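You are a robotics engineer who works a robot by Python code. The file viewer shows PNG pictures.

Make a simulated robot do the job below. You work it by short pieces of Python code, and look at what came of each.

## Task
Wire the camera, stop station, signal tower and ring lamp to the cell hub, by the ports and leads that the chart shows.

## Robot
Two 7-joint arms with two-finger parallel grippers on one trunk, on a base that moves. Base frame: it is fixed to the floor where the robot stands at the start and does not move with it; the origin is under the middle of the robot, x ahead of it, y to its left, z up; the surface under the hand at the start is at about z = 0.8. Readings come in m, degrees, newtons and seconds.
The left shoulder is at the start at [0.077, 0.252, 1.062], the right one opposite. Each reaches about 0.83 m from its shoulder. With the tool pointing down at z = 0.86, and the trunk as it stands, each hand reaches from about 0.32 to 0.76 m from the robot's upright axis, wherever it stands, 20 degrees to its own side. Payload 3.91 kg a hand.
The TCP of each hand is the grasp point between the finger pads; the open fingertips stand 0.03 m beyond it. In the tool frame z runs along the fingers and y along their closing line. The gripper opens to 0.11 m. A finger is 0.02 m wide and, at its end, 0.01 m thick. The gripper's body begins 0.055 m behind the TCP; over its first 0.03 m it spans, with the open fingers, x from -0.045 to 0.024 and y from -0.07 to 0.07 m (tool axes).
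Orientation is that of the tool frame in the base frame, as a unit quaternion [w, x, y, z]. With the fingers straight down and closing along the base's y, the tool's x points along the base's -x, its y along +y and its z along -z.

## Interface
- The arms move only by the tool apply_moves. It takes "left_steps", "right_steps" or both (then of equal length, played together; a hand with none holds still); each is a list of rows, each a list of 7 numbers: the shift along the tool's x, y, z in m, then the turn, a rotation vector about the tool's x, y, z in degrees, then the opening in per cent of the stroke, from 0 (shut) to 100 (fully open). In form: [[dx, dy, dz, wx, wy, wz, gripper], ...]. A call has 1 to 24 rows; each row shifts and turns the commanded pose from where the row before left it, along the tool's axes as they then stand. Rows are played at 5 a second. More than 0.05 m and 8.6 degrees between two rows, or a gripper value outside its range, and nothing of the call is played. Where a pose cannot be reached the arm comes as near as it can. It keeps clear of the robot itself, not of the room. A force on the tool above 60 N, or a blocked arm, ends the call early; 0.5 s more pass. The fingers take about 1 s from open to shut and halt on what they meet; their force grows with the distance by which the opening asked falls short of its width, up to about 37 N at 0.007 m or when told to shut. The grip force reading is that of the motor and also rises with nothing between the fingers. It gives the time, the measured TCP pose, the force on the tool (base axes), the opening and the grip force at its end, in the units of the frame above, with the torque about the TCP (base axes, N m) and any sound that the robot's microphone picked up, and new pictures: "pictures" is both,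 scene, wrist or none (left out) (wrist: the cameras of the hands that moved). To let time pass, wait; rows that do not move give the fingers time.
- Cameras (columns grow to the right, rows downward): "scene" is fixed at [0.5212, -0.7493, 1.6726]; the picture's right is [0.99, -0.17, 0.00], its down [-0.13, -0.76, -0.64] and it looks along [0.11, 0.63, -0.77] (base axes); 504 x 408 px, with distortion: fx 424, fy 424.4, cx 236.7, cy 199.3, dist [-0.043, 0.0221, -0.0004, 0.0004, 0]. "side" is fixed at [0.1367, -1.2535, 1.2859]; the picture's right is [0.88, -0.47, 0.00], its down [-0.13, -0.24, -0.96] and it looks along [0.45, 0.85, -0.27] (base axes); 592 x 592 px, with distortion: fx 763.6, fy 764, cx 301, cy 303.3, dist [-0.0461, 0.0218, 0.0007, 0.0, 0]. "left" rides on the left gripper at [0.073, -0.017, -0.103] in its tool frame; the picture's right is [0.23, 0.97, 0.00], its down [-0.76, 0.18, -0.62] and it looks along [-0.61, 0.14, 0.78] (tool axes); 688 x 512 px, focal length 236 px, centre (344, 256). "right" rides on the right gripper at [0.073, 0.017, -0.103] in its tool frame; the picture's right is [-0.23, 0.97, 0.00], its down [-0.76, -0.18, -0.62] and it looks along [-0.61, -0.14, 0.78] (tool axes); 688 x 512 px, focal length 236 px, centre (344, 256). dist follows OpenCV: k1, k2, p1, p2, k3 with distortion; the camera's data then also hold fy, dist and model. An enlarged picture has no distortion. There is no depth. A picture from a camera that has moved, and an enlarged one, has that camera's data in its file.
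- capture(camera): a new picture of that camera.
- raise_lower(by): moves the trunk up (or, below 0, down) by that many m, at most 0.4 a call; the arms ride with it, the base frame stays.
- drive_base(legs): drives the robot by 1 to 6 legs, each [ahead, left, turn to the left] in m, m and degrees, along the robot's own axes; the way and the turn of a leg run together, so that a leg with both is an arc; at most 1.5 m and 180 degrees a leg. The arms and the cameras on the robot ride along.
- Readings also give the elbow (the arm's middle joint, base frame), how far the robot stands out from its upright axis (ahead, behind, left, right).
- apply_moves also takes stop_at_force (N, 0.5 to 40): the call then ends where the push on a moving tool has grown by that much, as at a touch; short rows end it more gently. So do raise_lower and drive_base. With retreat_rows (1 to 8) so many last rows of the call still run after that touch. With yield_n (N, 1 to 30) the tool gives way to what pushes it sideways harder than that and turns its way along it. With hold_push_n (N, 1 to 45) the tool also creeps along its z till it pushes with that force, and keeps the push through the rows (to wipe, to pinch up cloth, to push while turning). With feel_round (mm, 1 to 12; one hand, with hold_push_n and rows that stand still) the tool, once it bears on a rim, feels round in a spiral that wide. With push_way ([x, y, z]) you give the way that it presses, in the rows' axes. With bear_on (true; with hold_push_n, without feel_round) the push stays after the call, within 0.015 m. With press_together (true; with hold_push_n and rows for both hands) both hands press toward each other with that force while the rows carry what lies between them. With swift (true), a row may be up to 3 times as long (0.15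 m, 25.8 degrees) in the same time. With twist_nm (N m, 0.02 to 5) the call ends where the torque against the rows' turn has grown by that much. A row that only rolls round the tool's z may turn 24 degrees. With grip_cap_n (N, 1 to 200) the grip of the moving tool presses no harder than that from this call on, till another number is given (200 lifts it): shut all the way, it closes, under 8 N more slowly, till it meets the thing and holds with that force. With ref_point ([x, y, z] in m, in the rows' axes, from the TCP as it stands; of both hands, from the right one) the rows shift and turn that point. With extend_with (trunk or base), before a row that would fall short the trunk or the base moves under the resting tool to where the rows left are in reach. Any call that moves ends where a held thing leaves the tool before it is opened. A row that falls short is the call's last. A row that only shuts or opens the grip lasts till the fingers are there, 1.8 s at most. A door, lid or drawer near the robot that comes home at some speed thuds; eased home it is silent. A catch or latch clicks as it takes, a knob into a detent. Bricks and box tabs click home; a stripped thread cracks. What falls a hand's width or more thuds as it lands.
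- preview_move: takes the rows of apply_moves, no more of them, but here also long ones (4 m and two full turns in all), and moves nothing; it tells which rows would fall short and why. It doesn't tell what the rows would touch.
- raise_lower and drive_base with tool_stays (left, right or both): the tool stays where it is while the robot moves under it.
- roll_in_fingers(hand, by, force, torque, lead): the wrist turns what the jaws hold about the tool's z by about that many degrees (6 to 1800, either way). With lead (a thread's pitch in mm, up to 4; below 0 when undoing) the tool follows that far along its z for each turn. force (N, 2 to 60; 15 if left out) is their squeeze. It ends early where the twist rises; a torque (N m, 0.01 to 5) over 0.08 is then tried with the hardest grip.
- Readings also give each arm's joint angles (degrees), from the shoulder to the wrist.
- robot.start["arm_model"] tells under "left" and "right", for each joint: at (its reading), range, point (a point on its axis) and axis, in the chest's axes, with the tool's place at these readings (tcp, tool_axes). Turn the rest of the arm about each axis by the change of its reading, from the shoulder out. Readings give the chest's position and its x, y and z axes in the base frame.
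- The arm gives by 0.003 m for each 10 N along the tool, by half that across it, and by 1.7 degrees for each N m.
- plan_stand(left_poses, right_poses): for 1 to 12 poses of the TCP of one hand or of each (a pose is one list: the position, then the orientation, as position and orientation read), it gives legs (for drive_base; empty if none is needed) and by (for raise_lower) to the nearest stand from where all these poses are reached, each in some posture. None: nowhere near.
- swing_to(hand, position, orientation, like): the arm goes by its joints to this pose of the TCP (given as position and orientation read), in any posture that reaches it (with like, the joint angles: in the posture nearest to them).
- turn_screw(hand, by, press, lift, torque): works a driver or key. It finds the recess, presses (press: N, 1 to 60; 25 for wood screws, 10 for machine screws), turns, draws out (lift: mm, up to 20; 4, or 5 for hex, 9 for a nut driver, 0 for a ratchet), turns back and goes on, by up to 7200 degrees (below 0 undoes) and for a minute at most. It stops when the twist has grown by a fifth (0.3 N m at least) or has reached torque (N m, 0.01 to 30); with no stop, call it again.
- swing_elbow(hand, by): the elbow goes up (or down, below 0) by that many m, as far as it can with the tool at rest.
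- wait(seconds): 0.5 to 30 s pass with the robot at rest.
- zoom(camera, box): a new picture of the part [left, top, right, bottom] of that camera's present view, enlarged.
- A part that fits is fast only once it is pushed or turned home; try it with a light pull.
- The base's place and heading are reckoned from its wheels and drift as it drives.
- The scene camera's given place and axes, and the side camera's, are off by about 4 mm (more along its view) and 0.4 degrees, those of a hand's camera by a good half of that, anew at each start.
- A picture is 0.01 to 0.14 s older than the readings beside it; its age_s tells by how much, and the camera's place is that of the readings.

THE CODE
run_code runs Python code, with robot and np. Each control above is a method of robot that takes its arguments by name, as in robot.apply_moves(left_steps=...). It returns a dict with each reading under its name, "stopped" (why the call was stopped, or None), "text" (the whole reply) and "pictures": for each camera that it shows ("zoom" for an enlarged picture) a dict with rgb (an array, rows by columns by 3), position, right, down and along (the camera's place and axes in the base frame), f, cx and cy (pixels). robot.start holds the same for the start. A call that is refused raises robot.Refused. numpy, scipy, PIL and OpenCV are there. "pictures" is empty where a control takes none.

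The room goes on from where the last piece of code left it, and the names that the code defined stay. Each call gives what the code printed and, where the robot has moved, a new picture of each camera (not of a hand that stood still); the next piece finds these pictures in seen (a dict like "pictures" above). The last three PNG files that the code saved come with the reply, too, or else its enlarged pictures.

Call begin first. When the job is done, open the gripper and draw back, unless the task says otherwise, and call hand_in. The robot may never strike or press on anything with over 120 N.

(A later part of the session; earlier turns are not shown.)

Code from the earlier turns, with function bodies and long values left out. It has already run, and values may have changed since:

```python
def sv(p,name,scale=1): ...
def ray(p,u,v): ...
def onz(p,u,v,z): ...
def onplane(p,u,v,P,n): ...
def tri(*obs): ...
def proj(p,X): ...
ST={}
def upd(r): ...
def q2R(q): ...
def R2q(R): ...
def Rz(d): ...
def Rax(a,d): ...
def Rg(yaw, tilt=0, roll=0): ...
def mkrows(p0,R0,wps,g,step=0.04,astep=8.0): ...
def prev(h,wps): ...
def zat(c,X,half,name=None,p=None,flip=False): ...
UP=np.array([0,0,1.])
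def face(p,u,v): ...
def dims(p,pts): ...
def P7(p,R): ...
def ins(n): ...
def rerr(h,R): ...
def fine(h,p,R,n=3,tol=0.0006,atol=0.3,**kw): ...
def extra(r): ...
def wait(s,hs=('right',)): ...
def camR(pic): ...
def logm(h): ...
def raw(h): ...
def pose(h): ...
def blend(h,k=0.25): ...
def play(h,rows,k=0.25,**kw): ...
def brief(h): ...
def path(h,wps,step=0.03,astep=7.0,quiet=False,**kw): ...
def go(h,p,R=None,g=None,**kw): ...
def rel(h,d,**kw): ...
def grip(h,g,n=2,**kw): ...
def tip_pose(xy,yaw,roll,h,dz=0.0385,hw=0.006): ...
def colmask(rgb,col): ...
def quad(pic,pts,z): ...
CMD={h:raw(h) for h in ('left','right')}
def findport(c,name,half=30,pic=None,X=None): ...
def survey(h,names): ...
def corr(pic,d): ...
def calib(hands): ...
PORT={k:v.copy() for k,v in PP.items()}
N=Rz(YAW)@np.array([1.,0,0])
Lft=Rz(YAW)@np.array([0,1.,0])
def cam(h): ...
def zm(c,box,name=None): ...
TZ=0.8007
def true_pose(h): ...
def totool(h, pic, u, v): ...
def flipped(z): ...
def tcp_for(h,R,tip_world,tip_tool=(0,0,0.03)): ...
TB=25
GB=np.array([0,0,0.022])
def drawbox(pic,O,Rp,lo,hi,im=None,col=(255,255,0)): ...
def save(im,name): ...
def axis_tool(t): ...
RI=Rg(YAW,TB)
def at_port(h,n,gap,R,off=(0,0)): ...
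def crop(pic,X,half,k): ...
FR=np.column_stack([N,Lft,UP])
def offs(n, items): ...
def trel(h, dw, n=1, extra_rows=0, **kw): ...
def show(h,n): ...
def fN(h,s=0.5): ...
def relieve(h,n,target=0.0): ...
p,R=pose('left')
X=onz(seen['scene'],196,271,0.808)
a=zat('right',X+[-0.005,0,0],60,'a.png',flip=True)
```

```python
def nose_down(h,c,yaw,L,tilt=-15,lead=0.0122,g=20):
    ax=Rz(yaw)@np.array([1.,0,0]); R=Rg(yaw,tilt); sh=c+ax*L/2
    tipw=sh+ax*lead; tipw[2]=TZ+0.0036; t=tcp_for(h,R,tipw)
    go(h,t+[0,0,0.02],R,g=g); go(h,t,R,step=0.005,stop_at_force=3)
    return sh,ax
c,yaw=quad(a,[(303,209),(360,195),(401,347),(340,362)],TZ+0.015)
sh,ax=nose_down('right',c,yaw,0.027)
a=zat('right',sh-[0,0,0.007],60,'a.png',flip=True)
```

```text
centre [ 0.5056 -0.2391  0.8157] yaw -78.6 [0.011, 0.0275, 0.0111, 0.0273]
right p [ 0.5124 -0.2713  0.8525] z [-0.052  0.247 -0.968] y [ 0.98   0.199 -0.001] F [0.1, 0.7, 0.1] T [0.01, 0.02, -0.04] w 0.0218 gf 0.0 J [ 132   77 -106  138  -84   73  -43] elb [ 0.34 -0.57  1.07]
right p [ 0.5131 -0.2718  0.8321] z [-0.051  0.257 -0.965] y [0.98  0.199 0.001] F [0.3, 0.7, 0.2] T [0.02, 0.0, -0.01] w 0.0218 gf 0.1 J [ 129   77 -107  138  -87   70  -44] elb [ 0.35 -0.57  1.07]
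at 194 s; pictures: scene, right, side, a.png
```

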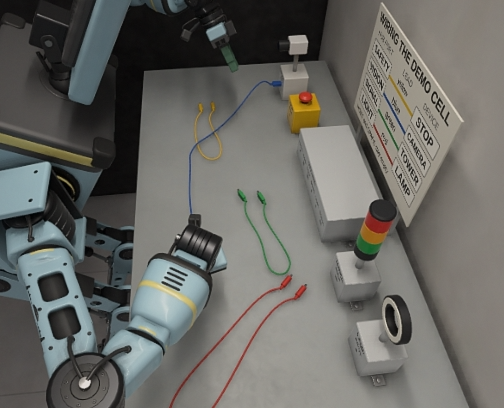

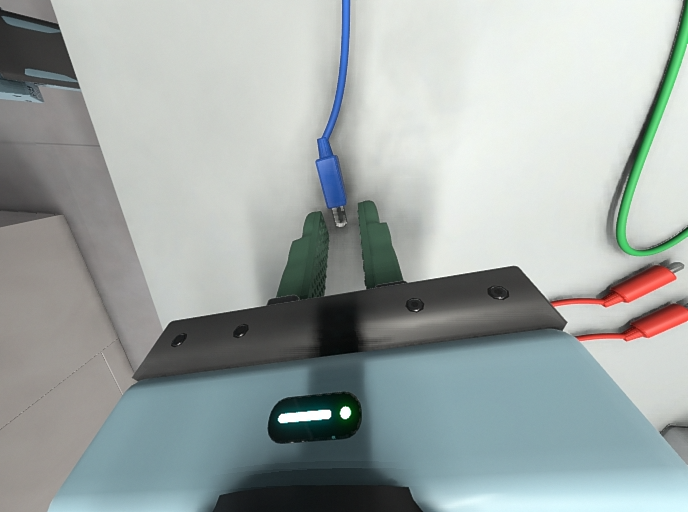

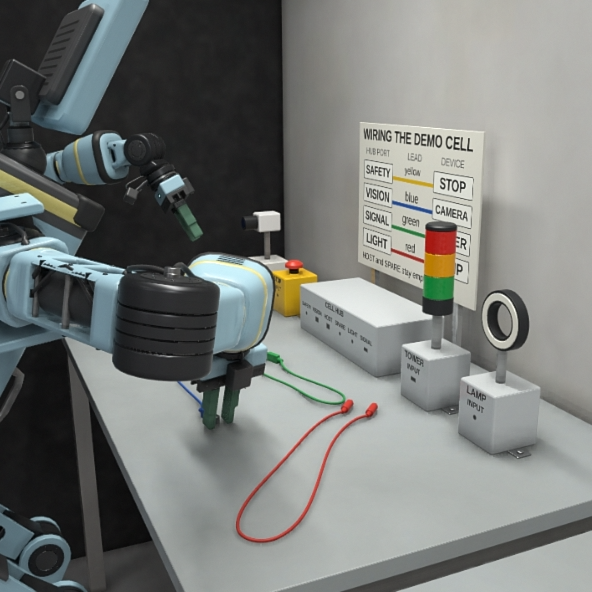

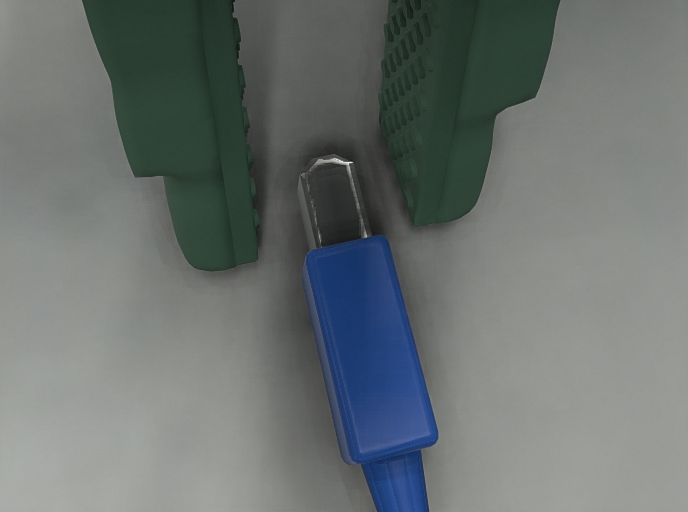

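```python
grip('right',0,4,grip_cap_n=30)
pA,RA=true_pose('right'); SHA=RA.T@(np.array([sh[0],sh[1],TZ+0.0075])-pA); SHA[1]=0; print(SHA)
assert 0.005<ST['right_width']<0.009
rel('right',[0,0.005,0.04],step=0.015)
HY=-25; HP=np.array([0.68,-0.02,0.93]); hax=Rz(HY)@np.array([1.,0,0]); Rp=Rz(HY)@Rax([1,0,0],-45)
RAh=Rg(HY,-15,45); pAh=tcp_for('right',RAh,HP,SHA)
path('right',[([0.57,-0.16,0.94],Rg(-60,-15,10)),(pAh,RAh)],step=0.02,astep=5)
RB=Rg(HY,TB,-45); pB=tcp_for('left',RB,HP-hax*0.0155,GB)
go('left',pB-RB[:,2]*0.08,RB,g=32)
go('left',pB-RB[:,2]*0.03,RB,step=0.015,stop_at_force=4)
a=zat('left',HP-hax*0.013,55,flip=True); b=zat('right',HP-hax*0.013,80,flip=True)
for pic,n in((a,'a.png'),(b,'b.png')):
    save(drawbox(pic,HP,Rp,(-0.027,-0.0075,-0.0057),(0,0.0075,0.0057)),n)
```

```text
right p [ 0.5131 -0.2718  0.832 ] z [-0.048  0.257 -0.965] y [0.98  0.197 0.004] F [0.0, 0.2, 0.3] T [0.02, 0.0, 0.0] w 0.0066 gf 32.7 J [ 128   77 -107  138  -87   70  -44] elb [ 0.35 -0.57  1.07]
[0.0129 0.     0.0294]
right p [ 0.5125 -0.2663  0.8728] z [-0.048  0.257 -0.965] y [0.98  0.197 0.004] F [0.1, 0.6, 0.4] T [-0.02, -0.01, -0.02] w 0.0066 gf 32.8 J [ 132   77 -104  138  -81   74  -42] elb [ 0.35 -0.57  1.08]
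right p [ 0.6911 -0.0448  0.9465] z [ 0.057  0.726 -0.685] y [0.303 0.642 0.705] F [-0.6, 1.2, -1.4] T [0.0, 0.0, -0.02] w 0.0066 gf 32.9 J [ 118   40  -84  104  -72   52 -104] elb [ 0.52 -0.44  1.06]
left p [0.6533 0.0663 0.9978] z [ 0.106 -0.764 -0.637] y [ 0.305  0.634 -0.711] F [0.3, 0.1, 0.6] T [-0.01, 0.01, 0.02] w 0.0348 gf 0.0 J [128  49 -86 116 112 -47  47] elb [0.49 0.49 1.09]
left p [0.6593 0.0282 0.9643] z [ 0.106 -0.764 -0.637] y [ 0.305  0.634 -0.711] F [0.4, 0.0, -0.5] T [-0.01, 0.01, -0.01] w 0.0348 gf 0.0 J [126  42 -89 114 105 -42  51] elb [0.51 0.46 1.08]
at 206 s; pictures: scene, right, left, side, a.png, b.png
```

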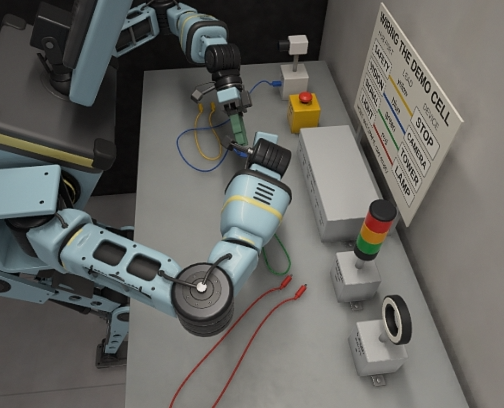

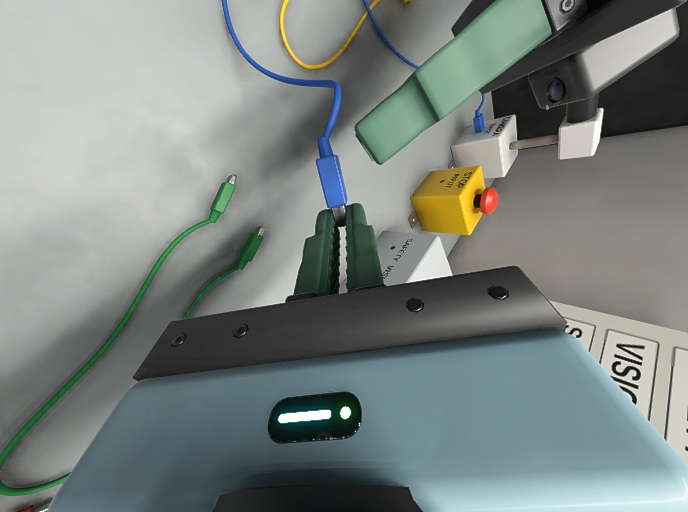

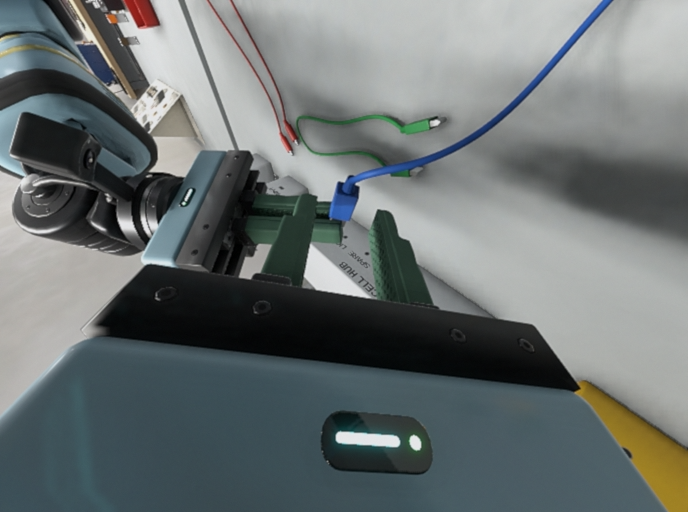

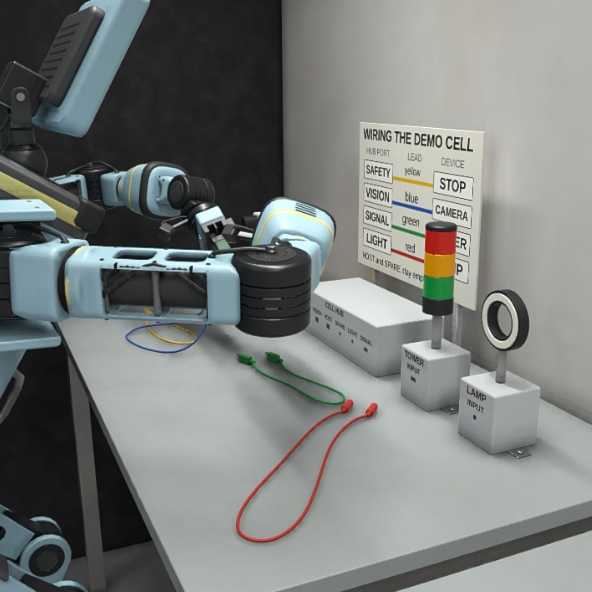

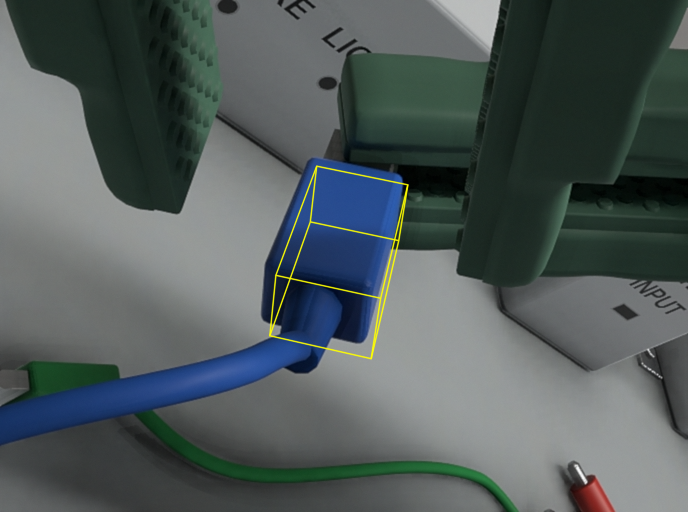

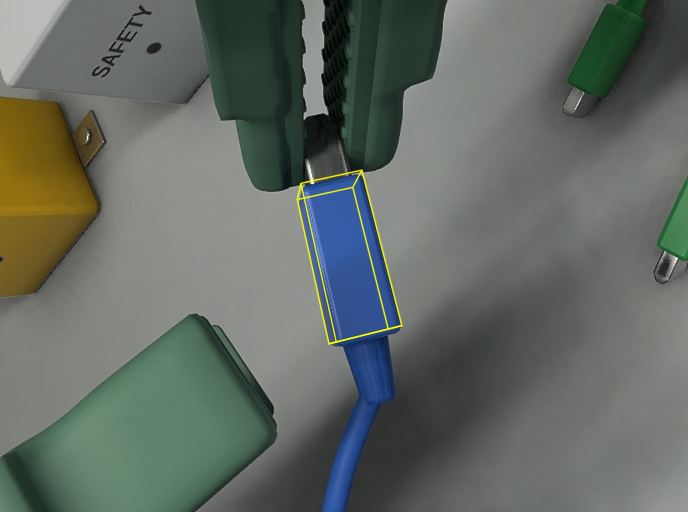

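```python
r=go('left',pB+RB[:,1]*0.0009,RB,step=0.005,stop_at_force=4)
assert not r['stopped']
grip('left',0,4,grip_cap_n=200)
assert 0.013<ST['left_width']<0.017
grip('right',22,3)
p,R=pose('right')
go('right',p-R[:,2]*0.012+hax*0.004,R,step=0.006)
a=zat('right',HP,70,flip=True)
save(drawbox(a,HP,Rp,(0,-0.00585,-0.004),(0.013,0.00585,0.004),drawbox(a,HP,Rp,(-0.027,-0.0075,-0.0057),(0,0.0075,0.0057))),'c.png')
go('right',p-R[:,2]*0.07+hax*0.01,R,step=0.02)
go('right',[0.62,-0.25,1.14],Rg(-20,0,15))
r=upd(robot.swing_elbow(hand='right',by=0.08)); extra(r); brief('right')
path('left',[(at_port('left','VISION',0.07,RI)+[0,0,0.05],RI),(at_port('left','VISION',0.02,RI),RI)],step=0.02,astep=5)
go('left',at_port('left','VISION',0.006,RI,(0.0004,0.0008)),RI,step=0.004,stop_at_force=3)
def look(h,n,ha=110,hb=60):
    a=zat(h,PORT[n],43,flip=True); a2=crop(a,PORT[n],ha,3); sv(a2,'a.png')
    b=zat('side',PORT[n]+SOFF,45); b2=crop(b,PORT[n]+SOFF-N*0.004,hb,5); sv(b2,'b.png'); return a2,b2
SOFF=np.array([0.008,0.003,-0.001])
a2,b2=look('left','VISION')
```

```text
left p [0.6613 0.006  0.9461] z [ 0.113 -0.757 -0.644] y [ 0.298  0.644 -0.705] F [-0.3, -0.1, -0.1] T [-0.02, 0.04, 0.03] w 0.0348 gf 0.0 J [125  38 -92 112 101 -40  55] elb [0.53 0.44 1.07]
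left p [0.6612 0.0059 0.9462] z [ 0.116 -0.757 -0.643] y [ 0.299  0.644 -0.704] F [0.1, -0.8, 0.4] T [0.0, 0.01, -0.02] w 0.0147 gf 36.9 J [125  38 -92 112 101 -40  55] elb [0.53 0.44 1.07]
right p [ 0.6912 -0.0446  0.9463] z [ 0.054  0.728 -0.684] y [0.302 0.641 0.706] F [-0.1, 0.0, -0.3] T [0.0, 0.01, 0.0] w 0.0239 gf 0.2 J [ 120   40  -83  104  -71   52 -103] elb [ 0.52 -0.44  1.05]
right p [ 0.6953 -0.054   0.9556] z [ 0.054  0.728 -0.684] y [0.302 0.641 0.706] F [0.1, -0.4, -0.5] T [-0.02, -0.05, -0.03] w 0.0239 gf 0.1 J [ 120   41  -82  104  -70   54 -104] elb [ 0.52 -0.45  1.05]
right p [ 0.6953 -0.0995  0.9947] z [ 0.054  0.728 -0.684] y [0.302 0.641 0.706] F [0.7, 0.1, 0.5] T [-0.01, -0.01, 0.01] w 0.0239 gf 0.1 J [ 122   47  -78  104  -64   60 -108] elb [ 0.49 -0.47  1.07]
right p [ 0.6207 -0.2497  1.1398] z [ 0.086  0.243 -0.966] y [0.326 0.909 0.258] F [0.1, -0.2, -0.9] T [-0.03, -0.01, 0.02] w 0.0239 gf 0.0 J [ 149   54  -78  103  -61  104 -102] elb [ 0.44 -0.51  1.17]
  >> right hand out of reach, approached as far as the arm can: row 1
right p [ 0.6207 -0.2497  1.1397] z [ 0.085  0.245 -0.966] y [0.327 0.909 0.259] F [0.6, -0.6, 0.9] T [0.0, -0.01, 0.02] w 0.0239 gf 0.0 J [ 169   54 -104  103  -53   93 -109] elb [ 0.4  -0.5   1.22]
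left p [0.7754 0.0214 0.8629] z [ 0.425 -0.03  -0.905] y [ 0.066  0.998 -0.002] F [-0.1, 0.3, 0.2] T [0.0, 0.03, -0.03] w 0.0147 gf 37.2 J [ 135   12 -111   88   78  -65   77] elb [0.57 0.29 1.12]
left p [0.7899 0.0187 0.863 ] z [ 0.425 -0.027 -0.905] y [ 0.064  0.998 -0.   ] F [-0.1, 0.0, 0.5] T [0.0, 0.01, 0.04] w 0.0147 gf 37.0 J [ 134   11 -111   84   79  -64   74] elb [0.57 0.29 1.12]
at 220 s; pictures: scene, right, left, side, c.png, a.png, b.png
```

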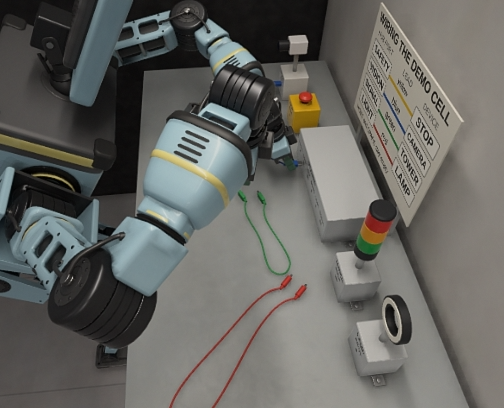

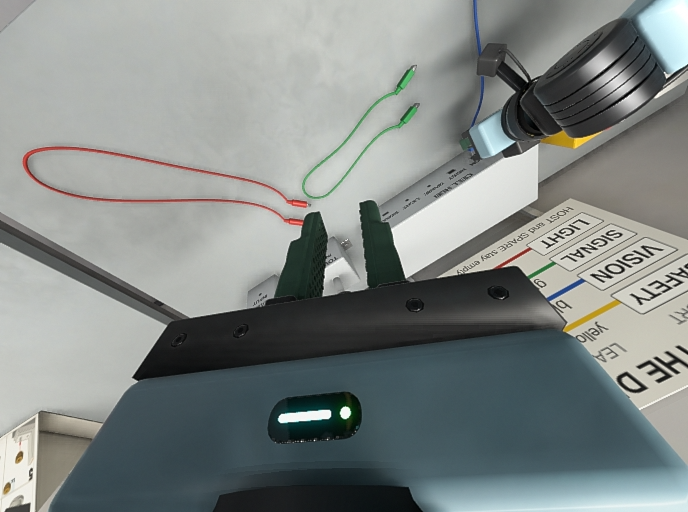

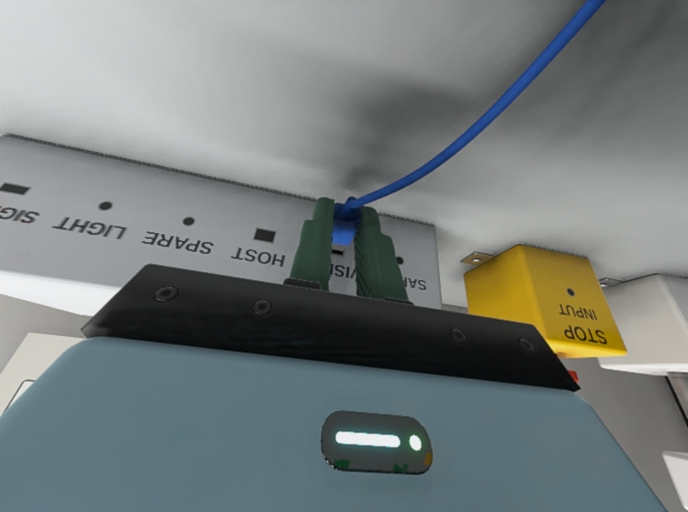

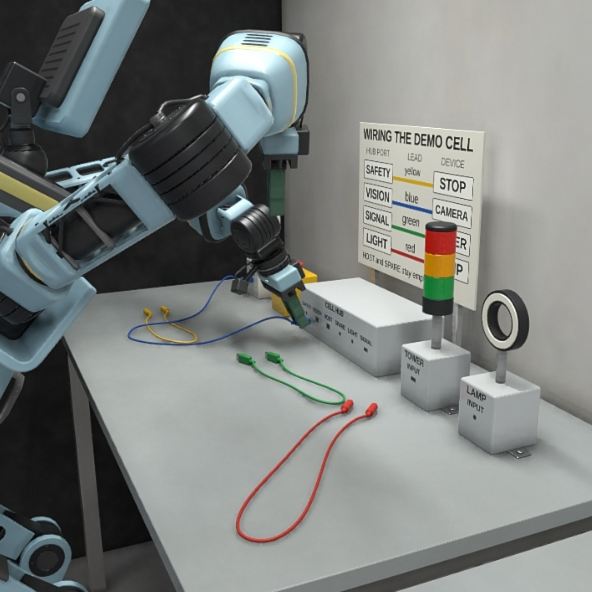

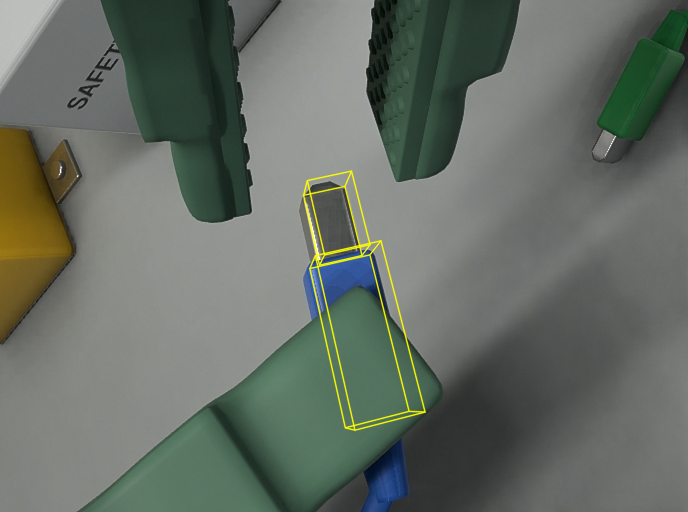

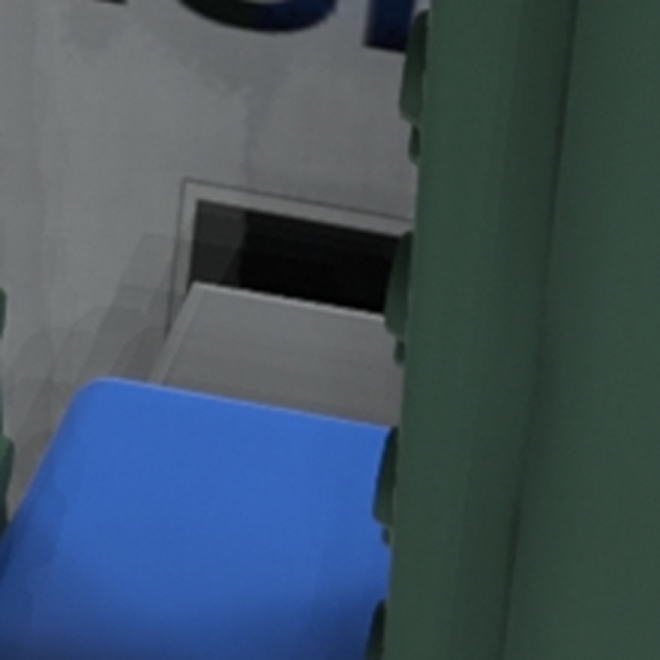

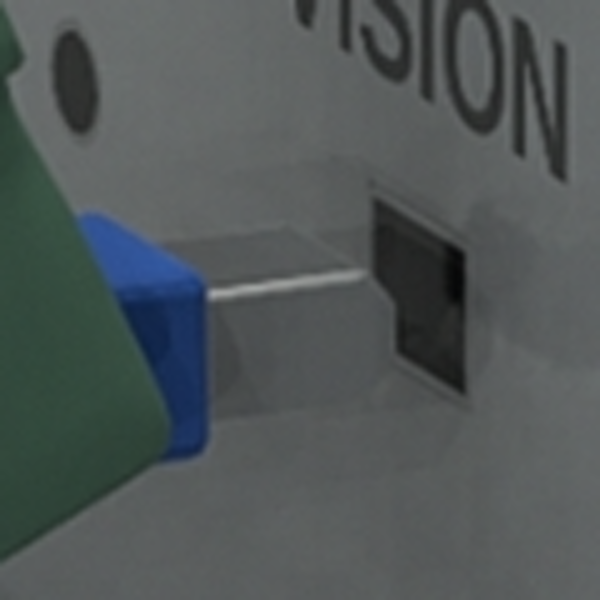

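```python
x=offs('VISION',[(b2,(-0.00655,0.00455),(466,251),(-0.00585,0.004),(366,272)),(a2,(0.00655,0.00455),(197,200),(0.00585,0.004),(196,282))])
def push(h,n,steps,d=0.002,fmax=16):
    for i in range(steps):
        r=trel(h,N*d,2,3,stop_at_force=14); show(h,n)
        f=FR.T@np.array(ST[h+'_force'])
        if r['stopped'] or -f[0]>fmax: break
        c=np.where(np.abs(f[1:])>2.5,np.clip(f[1:]/8000,-0.0005,0.0005),0)
        if np.any(c!=0): trel(h,FR@np.array([0,*c]),1,1)
assert np.all(np.abs(x[1:])<0.002)
trel('left',-Lft*x[1]-UP*(x[2]+0.0002),1,2)
push('left','VISION',6,fmax=6)
a2,b2=look('left','VISION')
```

```text
offset mm (along,left,up) [-6.53 -0.62  0.18] res [ 0.06 -0.14 -0.01  0.14]
  tip mm (in,left,up) [-4.4  0.7  0.9] F [-0.1 -0.1 -0.4] T [-0.04, -0.02, 0.04] w 0.0147
  tip mm (in,left,up) [-1.8 -1.   0.3] F [ 0.5  0.1 -0.3] T [0.03, 0.01, -0.05] w 0.0147
  tip mm (in,left,up) [-0.5  0.1  1.7] F [0.1 0.5 0. ] T [0.03, -0.03, 0.01] w 0.0147
  tip mm (in,left,up) [0.  0.5 1.2] F [-1.3  0.7  0.3] T [0.02, 0.06, 0.02] w 0.0147
  tip mm (in,left,up) [1.4 0.9 1.8] F [-5.2 -0.9  0.1] T [0.04, 0.08, 0.04] w 0.0147
  tip mm (in,left,up) [4.1 1.5 0.7] F [-3.2  1.9  0.1] T [-0.01, 0.08, 0.02] w 0.0147
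at 228 s; pictures: scene, left, side, a.png, b.png
```

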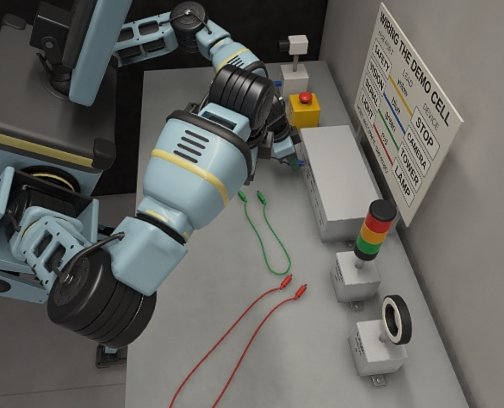

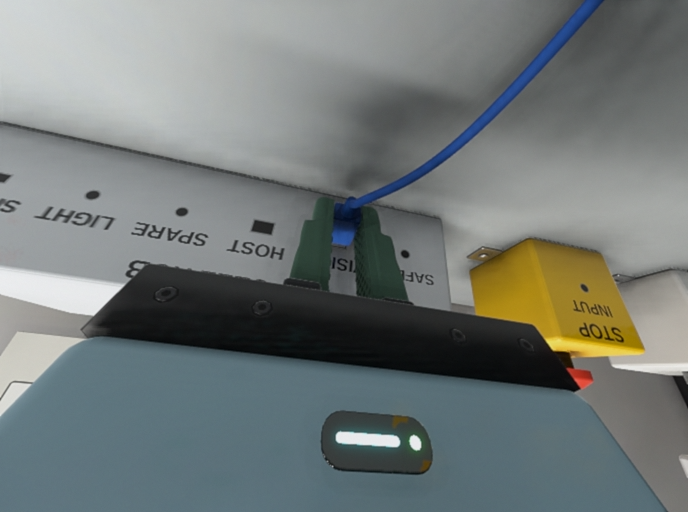

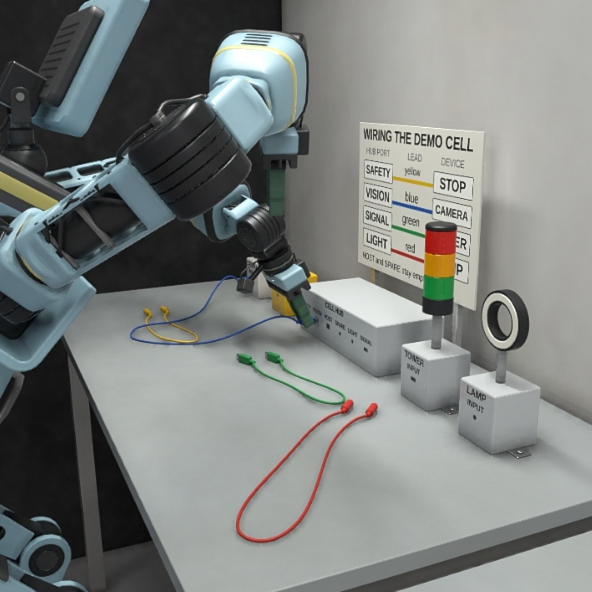

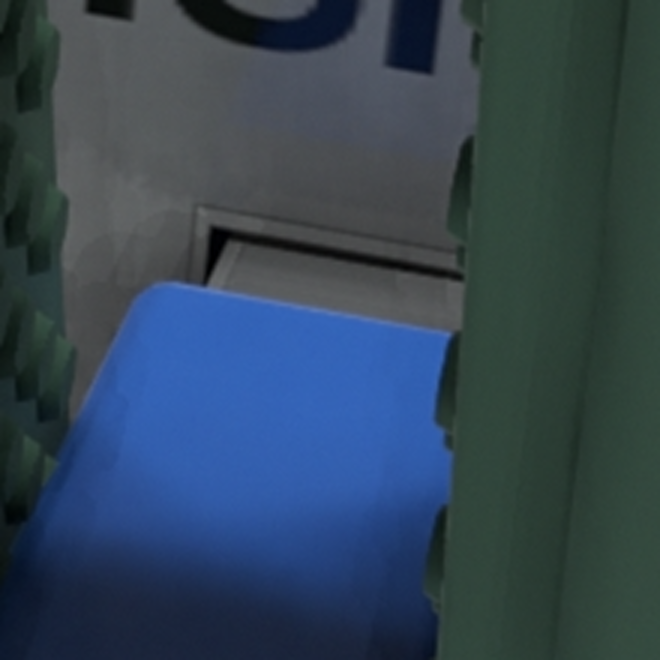

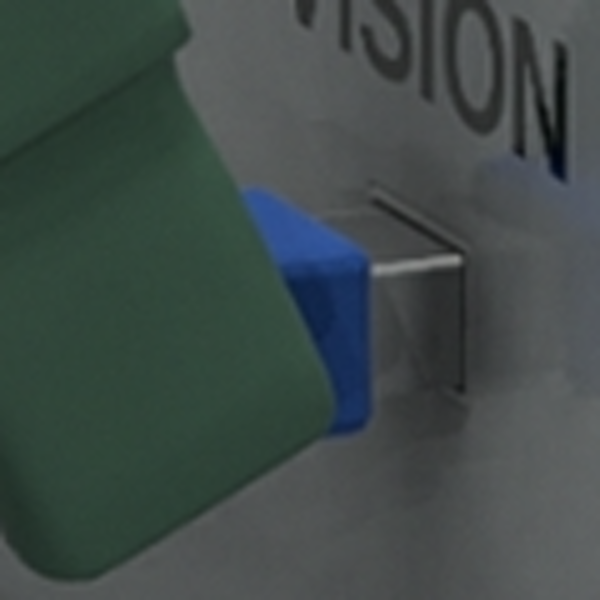

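```python
push('left','VISION',9,fmax=16)
a2,b2=look('left','VISION')
```

```text
(pose differs from command by mm [-3.9 -0.7 -1. ] deg 0.1 )
  tip mm (in,left,up) [ 4.1 -0.1 -0.7] F [-5.3  0.8 -0.4] T [-0.02, 0.15, 0.0] w 0.0147
  tip mm (in,left,up) [6.1 0.6 0.6] F [-8.4  0.4  0.6] T [-0.01, 0.17, 0.04] w 0.0147
  tip mm (in,left,up) [6.6 0.1 1.8] F [-10.4   1.5   0.3] T [0.0, 0.18, 0.05] w 0.0147
  tip mm (in,left,up) [9.8 0.9 1. ] F [-8.   0.7  0.1] T [0.03, 0.15, -0.03] w 0.0147
  >> heard: snap
  tip mm (in,left,up) [10.9  0.8  1.1] F [-11.    0.8   0.4] T [0.02, 0.19, 0.03] w 0.0147
  tip mm (in,left,up) [11.   0.8  1.2] F [-15.2   2.2   0.7] T [0.05, 0.22, 0.12] w 0.0147
  (pose differs from command by mm [-4.8  0.9  2.2] deg 0.8 )
  tip mm (in,left,up) [11.   0.8  1.1] F [-19.2   3.1   1.5] T [0.09, 0.28, 0.12] w 0.0147
at 236 s; pictures: scene, left, side, a.png, b.png
```

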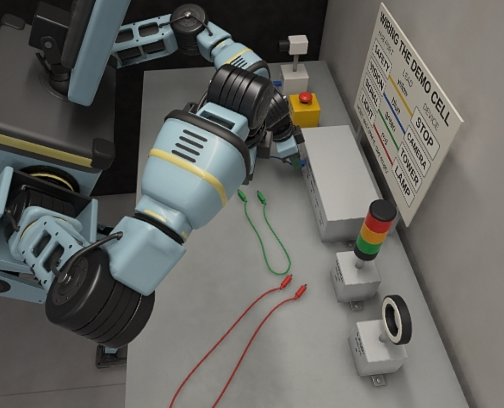

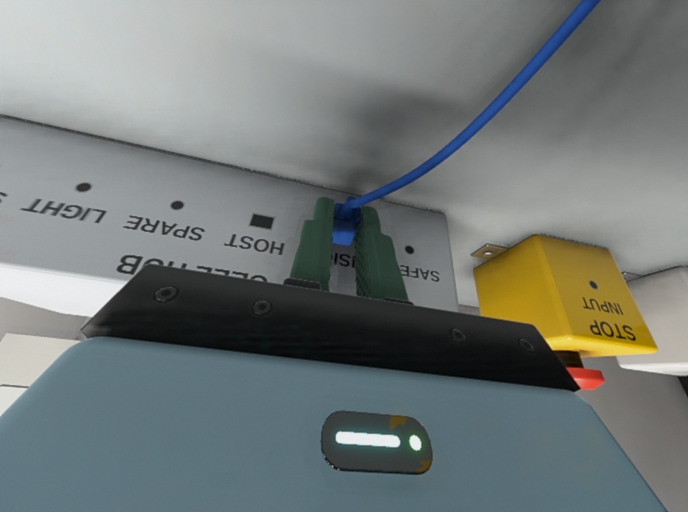

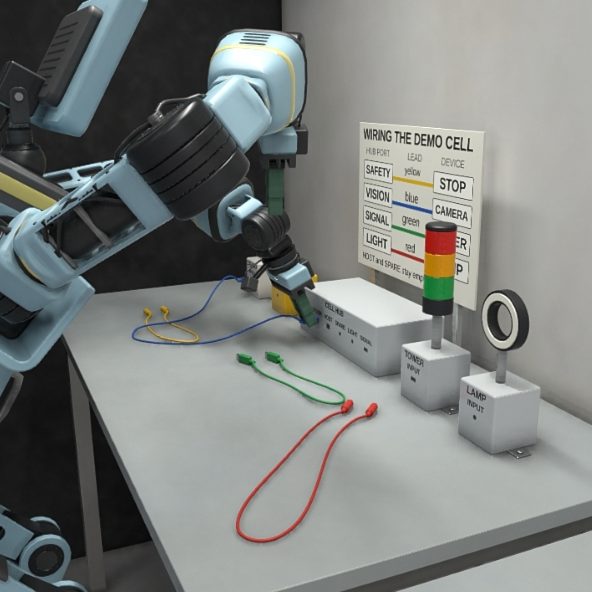

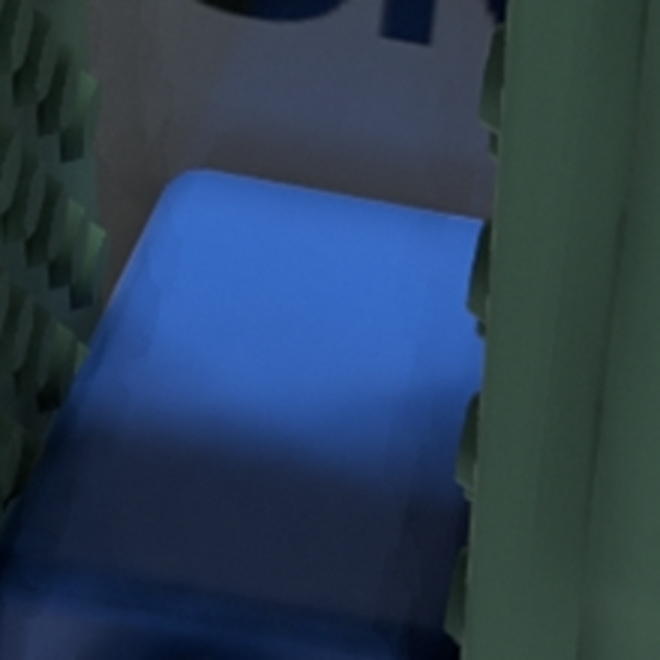

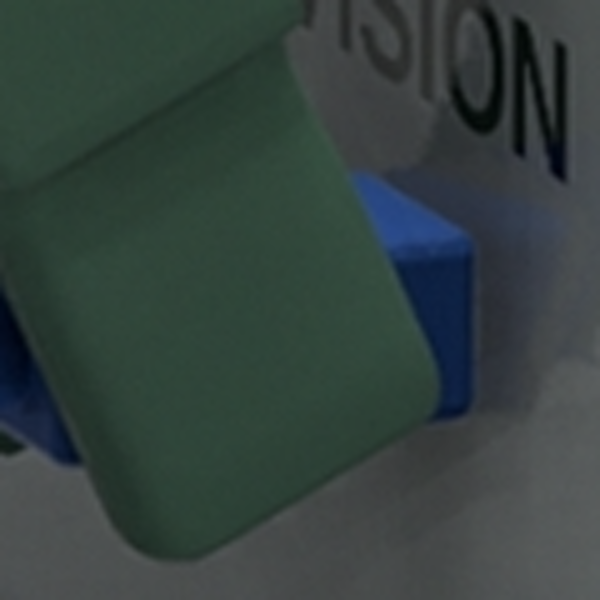

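```python
def finish(h,n,g=26,pull=2.5):
    relieve(h,n,0); relieve(h,n,pull); relieve(h,n,-7); relieve(h,n,-0.5)
    CMD[h]=raw(h); grip(h,g,3)
    p,R=pose(h); go(h,p-R[:,2]*0.05-N*0.005,R,step=0.012)
    zat('side',PORT[n]+SOFF-N*0.01,45,'b.png'); zat(h,PORT[n],55,'c.png',flip=True)
finish('left','VISION')
go('left',[0.68,0.2,1.0],Rg(20,15))
go('left',[0.61,0.33,0.93],Rg(85,15),g=24)
a=zat('left',np.array([0.605,0.33,0.805]),110,'a.png',flip=True)
```

```text
(pose differs from command by mm [ 5.8 -0.4 -0.4] deg 0.7 )
  tip mm (in,left,up) [11.   0.6  1.1] F [-0.1 -0.   0. ] T [-0.03, 0.02, 0.03] w 0.0147
  tip mm (in,left,up) [11.   0.8  1.2] F [ 2.4 -0.4  0.6] T [-0.04, -0.04, 0.03] w 0.0147
  tip mm (in,left,up) [11.   0.7  1.1] F [-7.6 -0.4  0.4] T [-0.04, 0.1, 0.01] w 0.0147
  tip mm (in,left,up) [11.1  0.6  1.2] F [-0.5 -3.1 -0.1] T [-0.06, 0.05, -0.06] w 0.0147
left p [0.8072 0.0188 0.8633] z [ 0.425 -0.03  -0.905] y [ 0.066  0.998 -0.002] F [0.5, -0.6, -0.5] T [0.04, 0.06, -0.03] w 0.0287 gf 0.2 J [ 133   10 -110   79   80  -64   70] elb [0.58 0.28 1.11]
left p [0.7801 0.0205 0.9087] z [ 0.425 -0.03  -0.905] y [ 0.066  0.998 -0.002] F [0.1, 0.2, 0.1] T [-0.05, 0.03, 0.0] w 0.0287 gf 0.1 J [ 138   13 -109   86   82  -68   73] elb [0.57 0.3  1.14]
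left p [0.6795 0.1985 1.0015] z [ 0.24   0.089 -0.967] y [-0.346  0.938  0.001] F [0.1, -0.2, -0.8] T [0.01, -0.01, -0.01] w 0.0287 gf 0.0 J [ 153   41 -106  111   98  -86   87] elb [0.48 0.45 1.19]
left p [0.6091 0.3297 0.9286] z [ 0.025  0.257 -0.966] y [-0.996  0.087 -0.003] F [-0.3, -0.5, -0.4] T [0.0, 0.01, 0.01] w 0.0264 gf 0.1 J [ 152   59 -116  122   94  -94  144] elb [0.41 0.53 1.15]
at 260 s; pictures: scene, left, side, b.png, c.png, a.png
```

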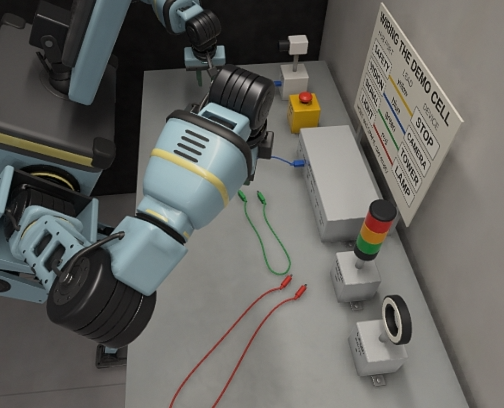

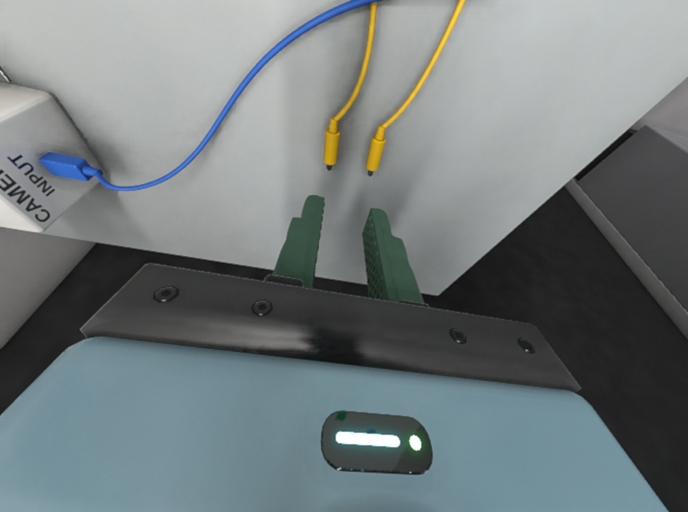

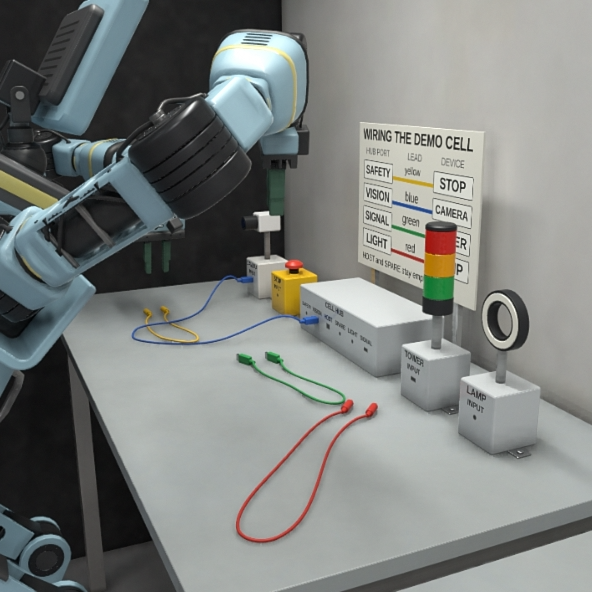

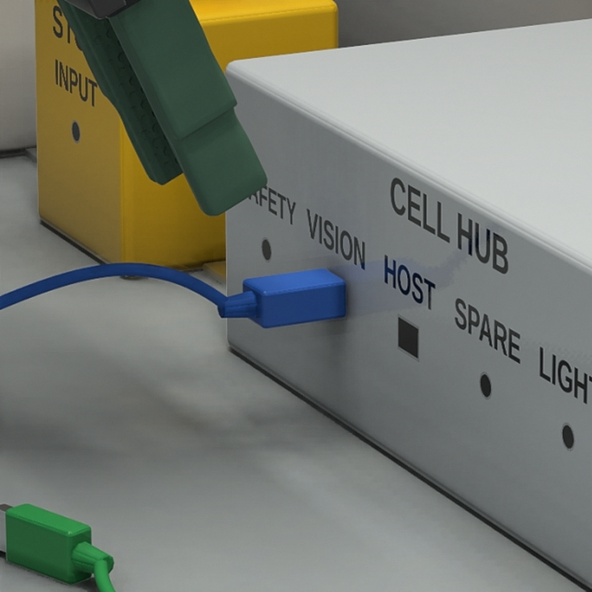

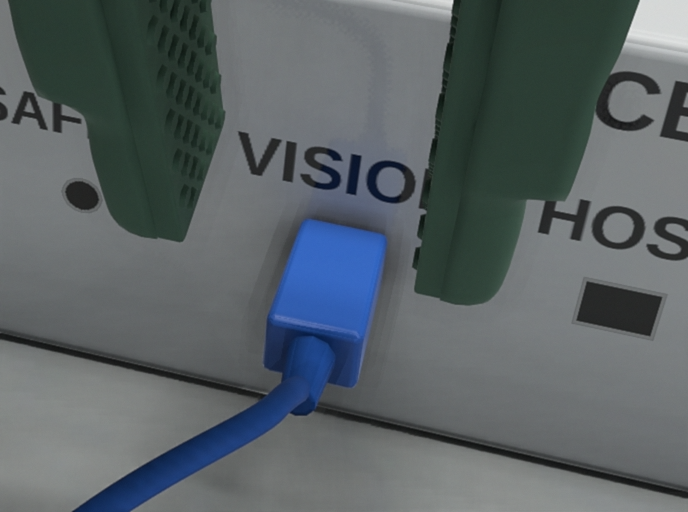

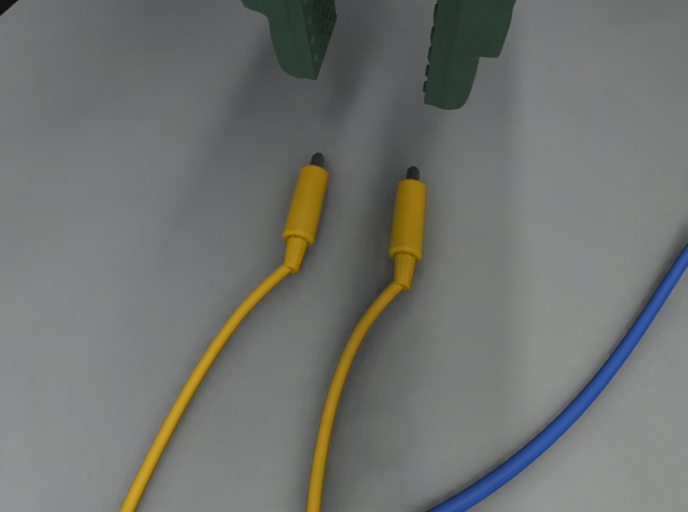

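```python
go('left',[0.61,0.22,0.99],Rg(85,0))
a=zat('left',np.array([0.62,0.2,0.805]),150,'a.png',flip=True)
b=zm('side',[115,265,275,365],'b.png')
```

```text
left p [0.6104 0.2198 0.9893] z [-0.004  0.002 -1.   ] y [-0.997  0.083  0.004] F [0.0, -0.3, -0.7] T [-0.04, -0.01, 0.01] w 0.0264 gf 0.2 J [ 154   49 -107  117  112  -88  150] elb [0.45 0.49 1.18]
at 261 s; pictures: scene, left, side, a.png, b.png
```

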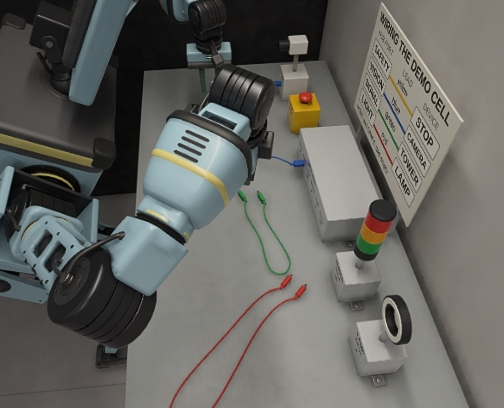

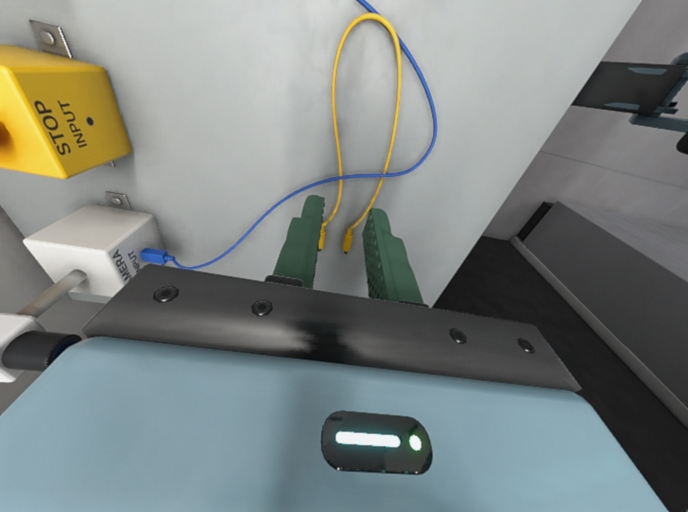

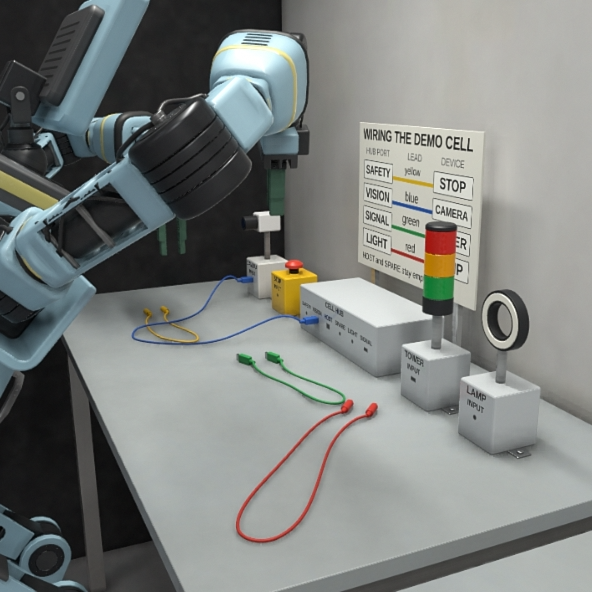

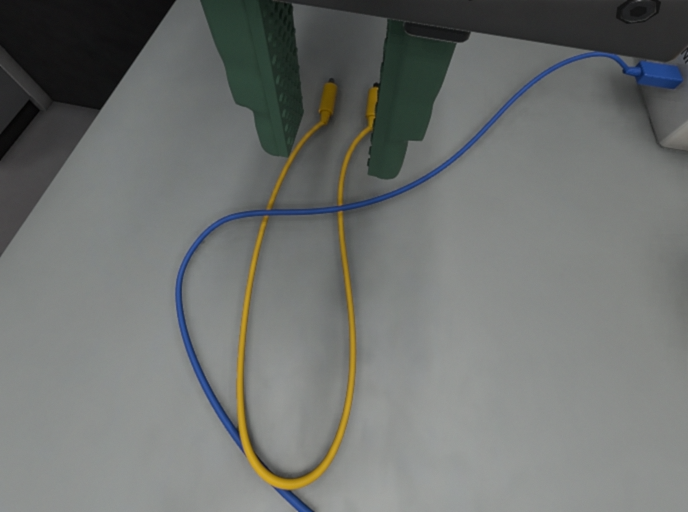

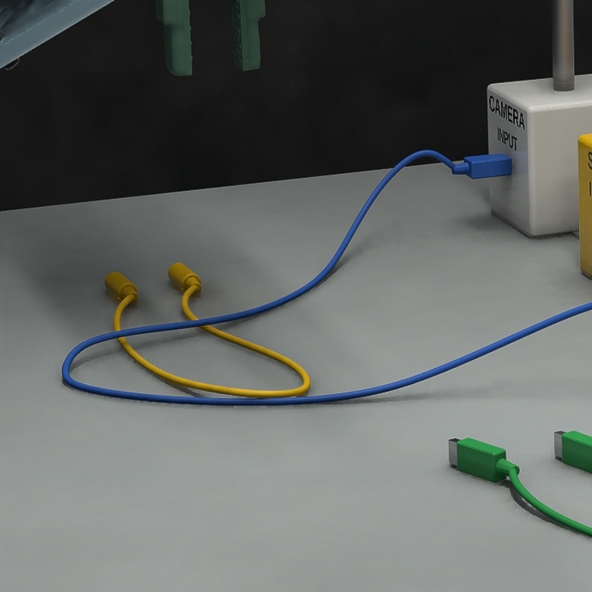

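```python
g1=onz(a,341,435,0.804);g2=onz(a,351,380,0.804);gc=onz(a,348,405,0.804);d=g2-g1;yaw=np.degrees(np.arctan2(d[1],d[0]));print(gc,yaw)
R=Rg(yaw,0)
t=tcp_for('left',R,[gc[0],gc[1],TZ+0.0008])
go('left',t+[0,0,0.03],R,g=20)
go('left',t,R,step=0.006,stop_at_force=3)
grip('left',0,3,grip_cap_n=10)
assert ST['left_width']>0.0015
rel('left',[0,-0.01,0.018],step=0.01)
go('left',[0.675,0.03,0.858],Rg(95,0),step=0.012,stop_at_force=4)
b=zm('side',[115,275,295,375],'b.png')
```

```text
[0.6303 0.1461 0.804 ] 83.9173313445711
left p [0.63   0.1468 0.8628] z [-0.004  0.002 -1.   ] y [-0.995  0.1    0.004] F [-0.1, -0.3, 0.3] T [-0.01, -0.02, -0.02] w 0.0214 gf 0.1 J [ 140   35 -112  114   99  -74  159] elb [0.52 0.42 1.14]
left p [0.6308 0.1463 0.8335] z [ 0.     0.003 -1.   ] y [-0.994  0.107  0.   ] F [-1.0, 0.1, -0.5] T [0.03, 0.04, 0.0] w 0.0214 gf 0.0 J [ 136   35 -114  114   94  -71  160] elb [0.53 0.42 1.12]
left p [0.6307 0.1461 0.8335] z [ 0.     0.003 -1.   ] y [-0.994  0.107  0.   ] F [0.1, -0.3, 0.1] T [0.0, 0.0, -0.01] w 0.0031 gf 11.2 J [ 136   35 -114  114   95  -71  160] elb [0.53 0.42 1.12]
left p [0.6306 0.1374 0.8511] z [-0.001  0.004 -1.   ] y [-0.994  0.107  0.002] F [-0.1, 0.0, 0.0] T [0.0, 0.02, 0.02] w 0.0031 gf 11.3 J [ 138   34 -113  113   97  -72  160] elb [0.53 0.41 1.13]
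left p [0.675  0.0289 0.8587] z [ 0. -0. -1.] y [-0.996 -0.086  0.   ] F [0.6, 0.3, -0.4] T [0.0, -0.01, 0.0] w 0.0031 gf 10.9 J [ 136   14 -110   93  103  -74  170] elb [0.57 0.31 1.13]
at 273 s; pictures: scene, left, side, b.png
```

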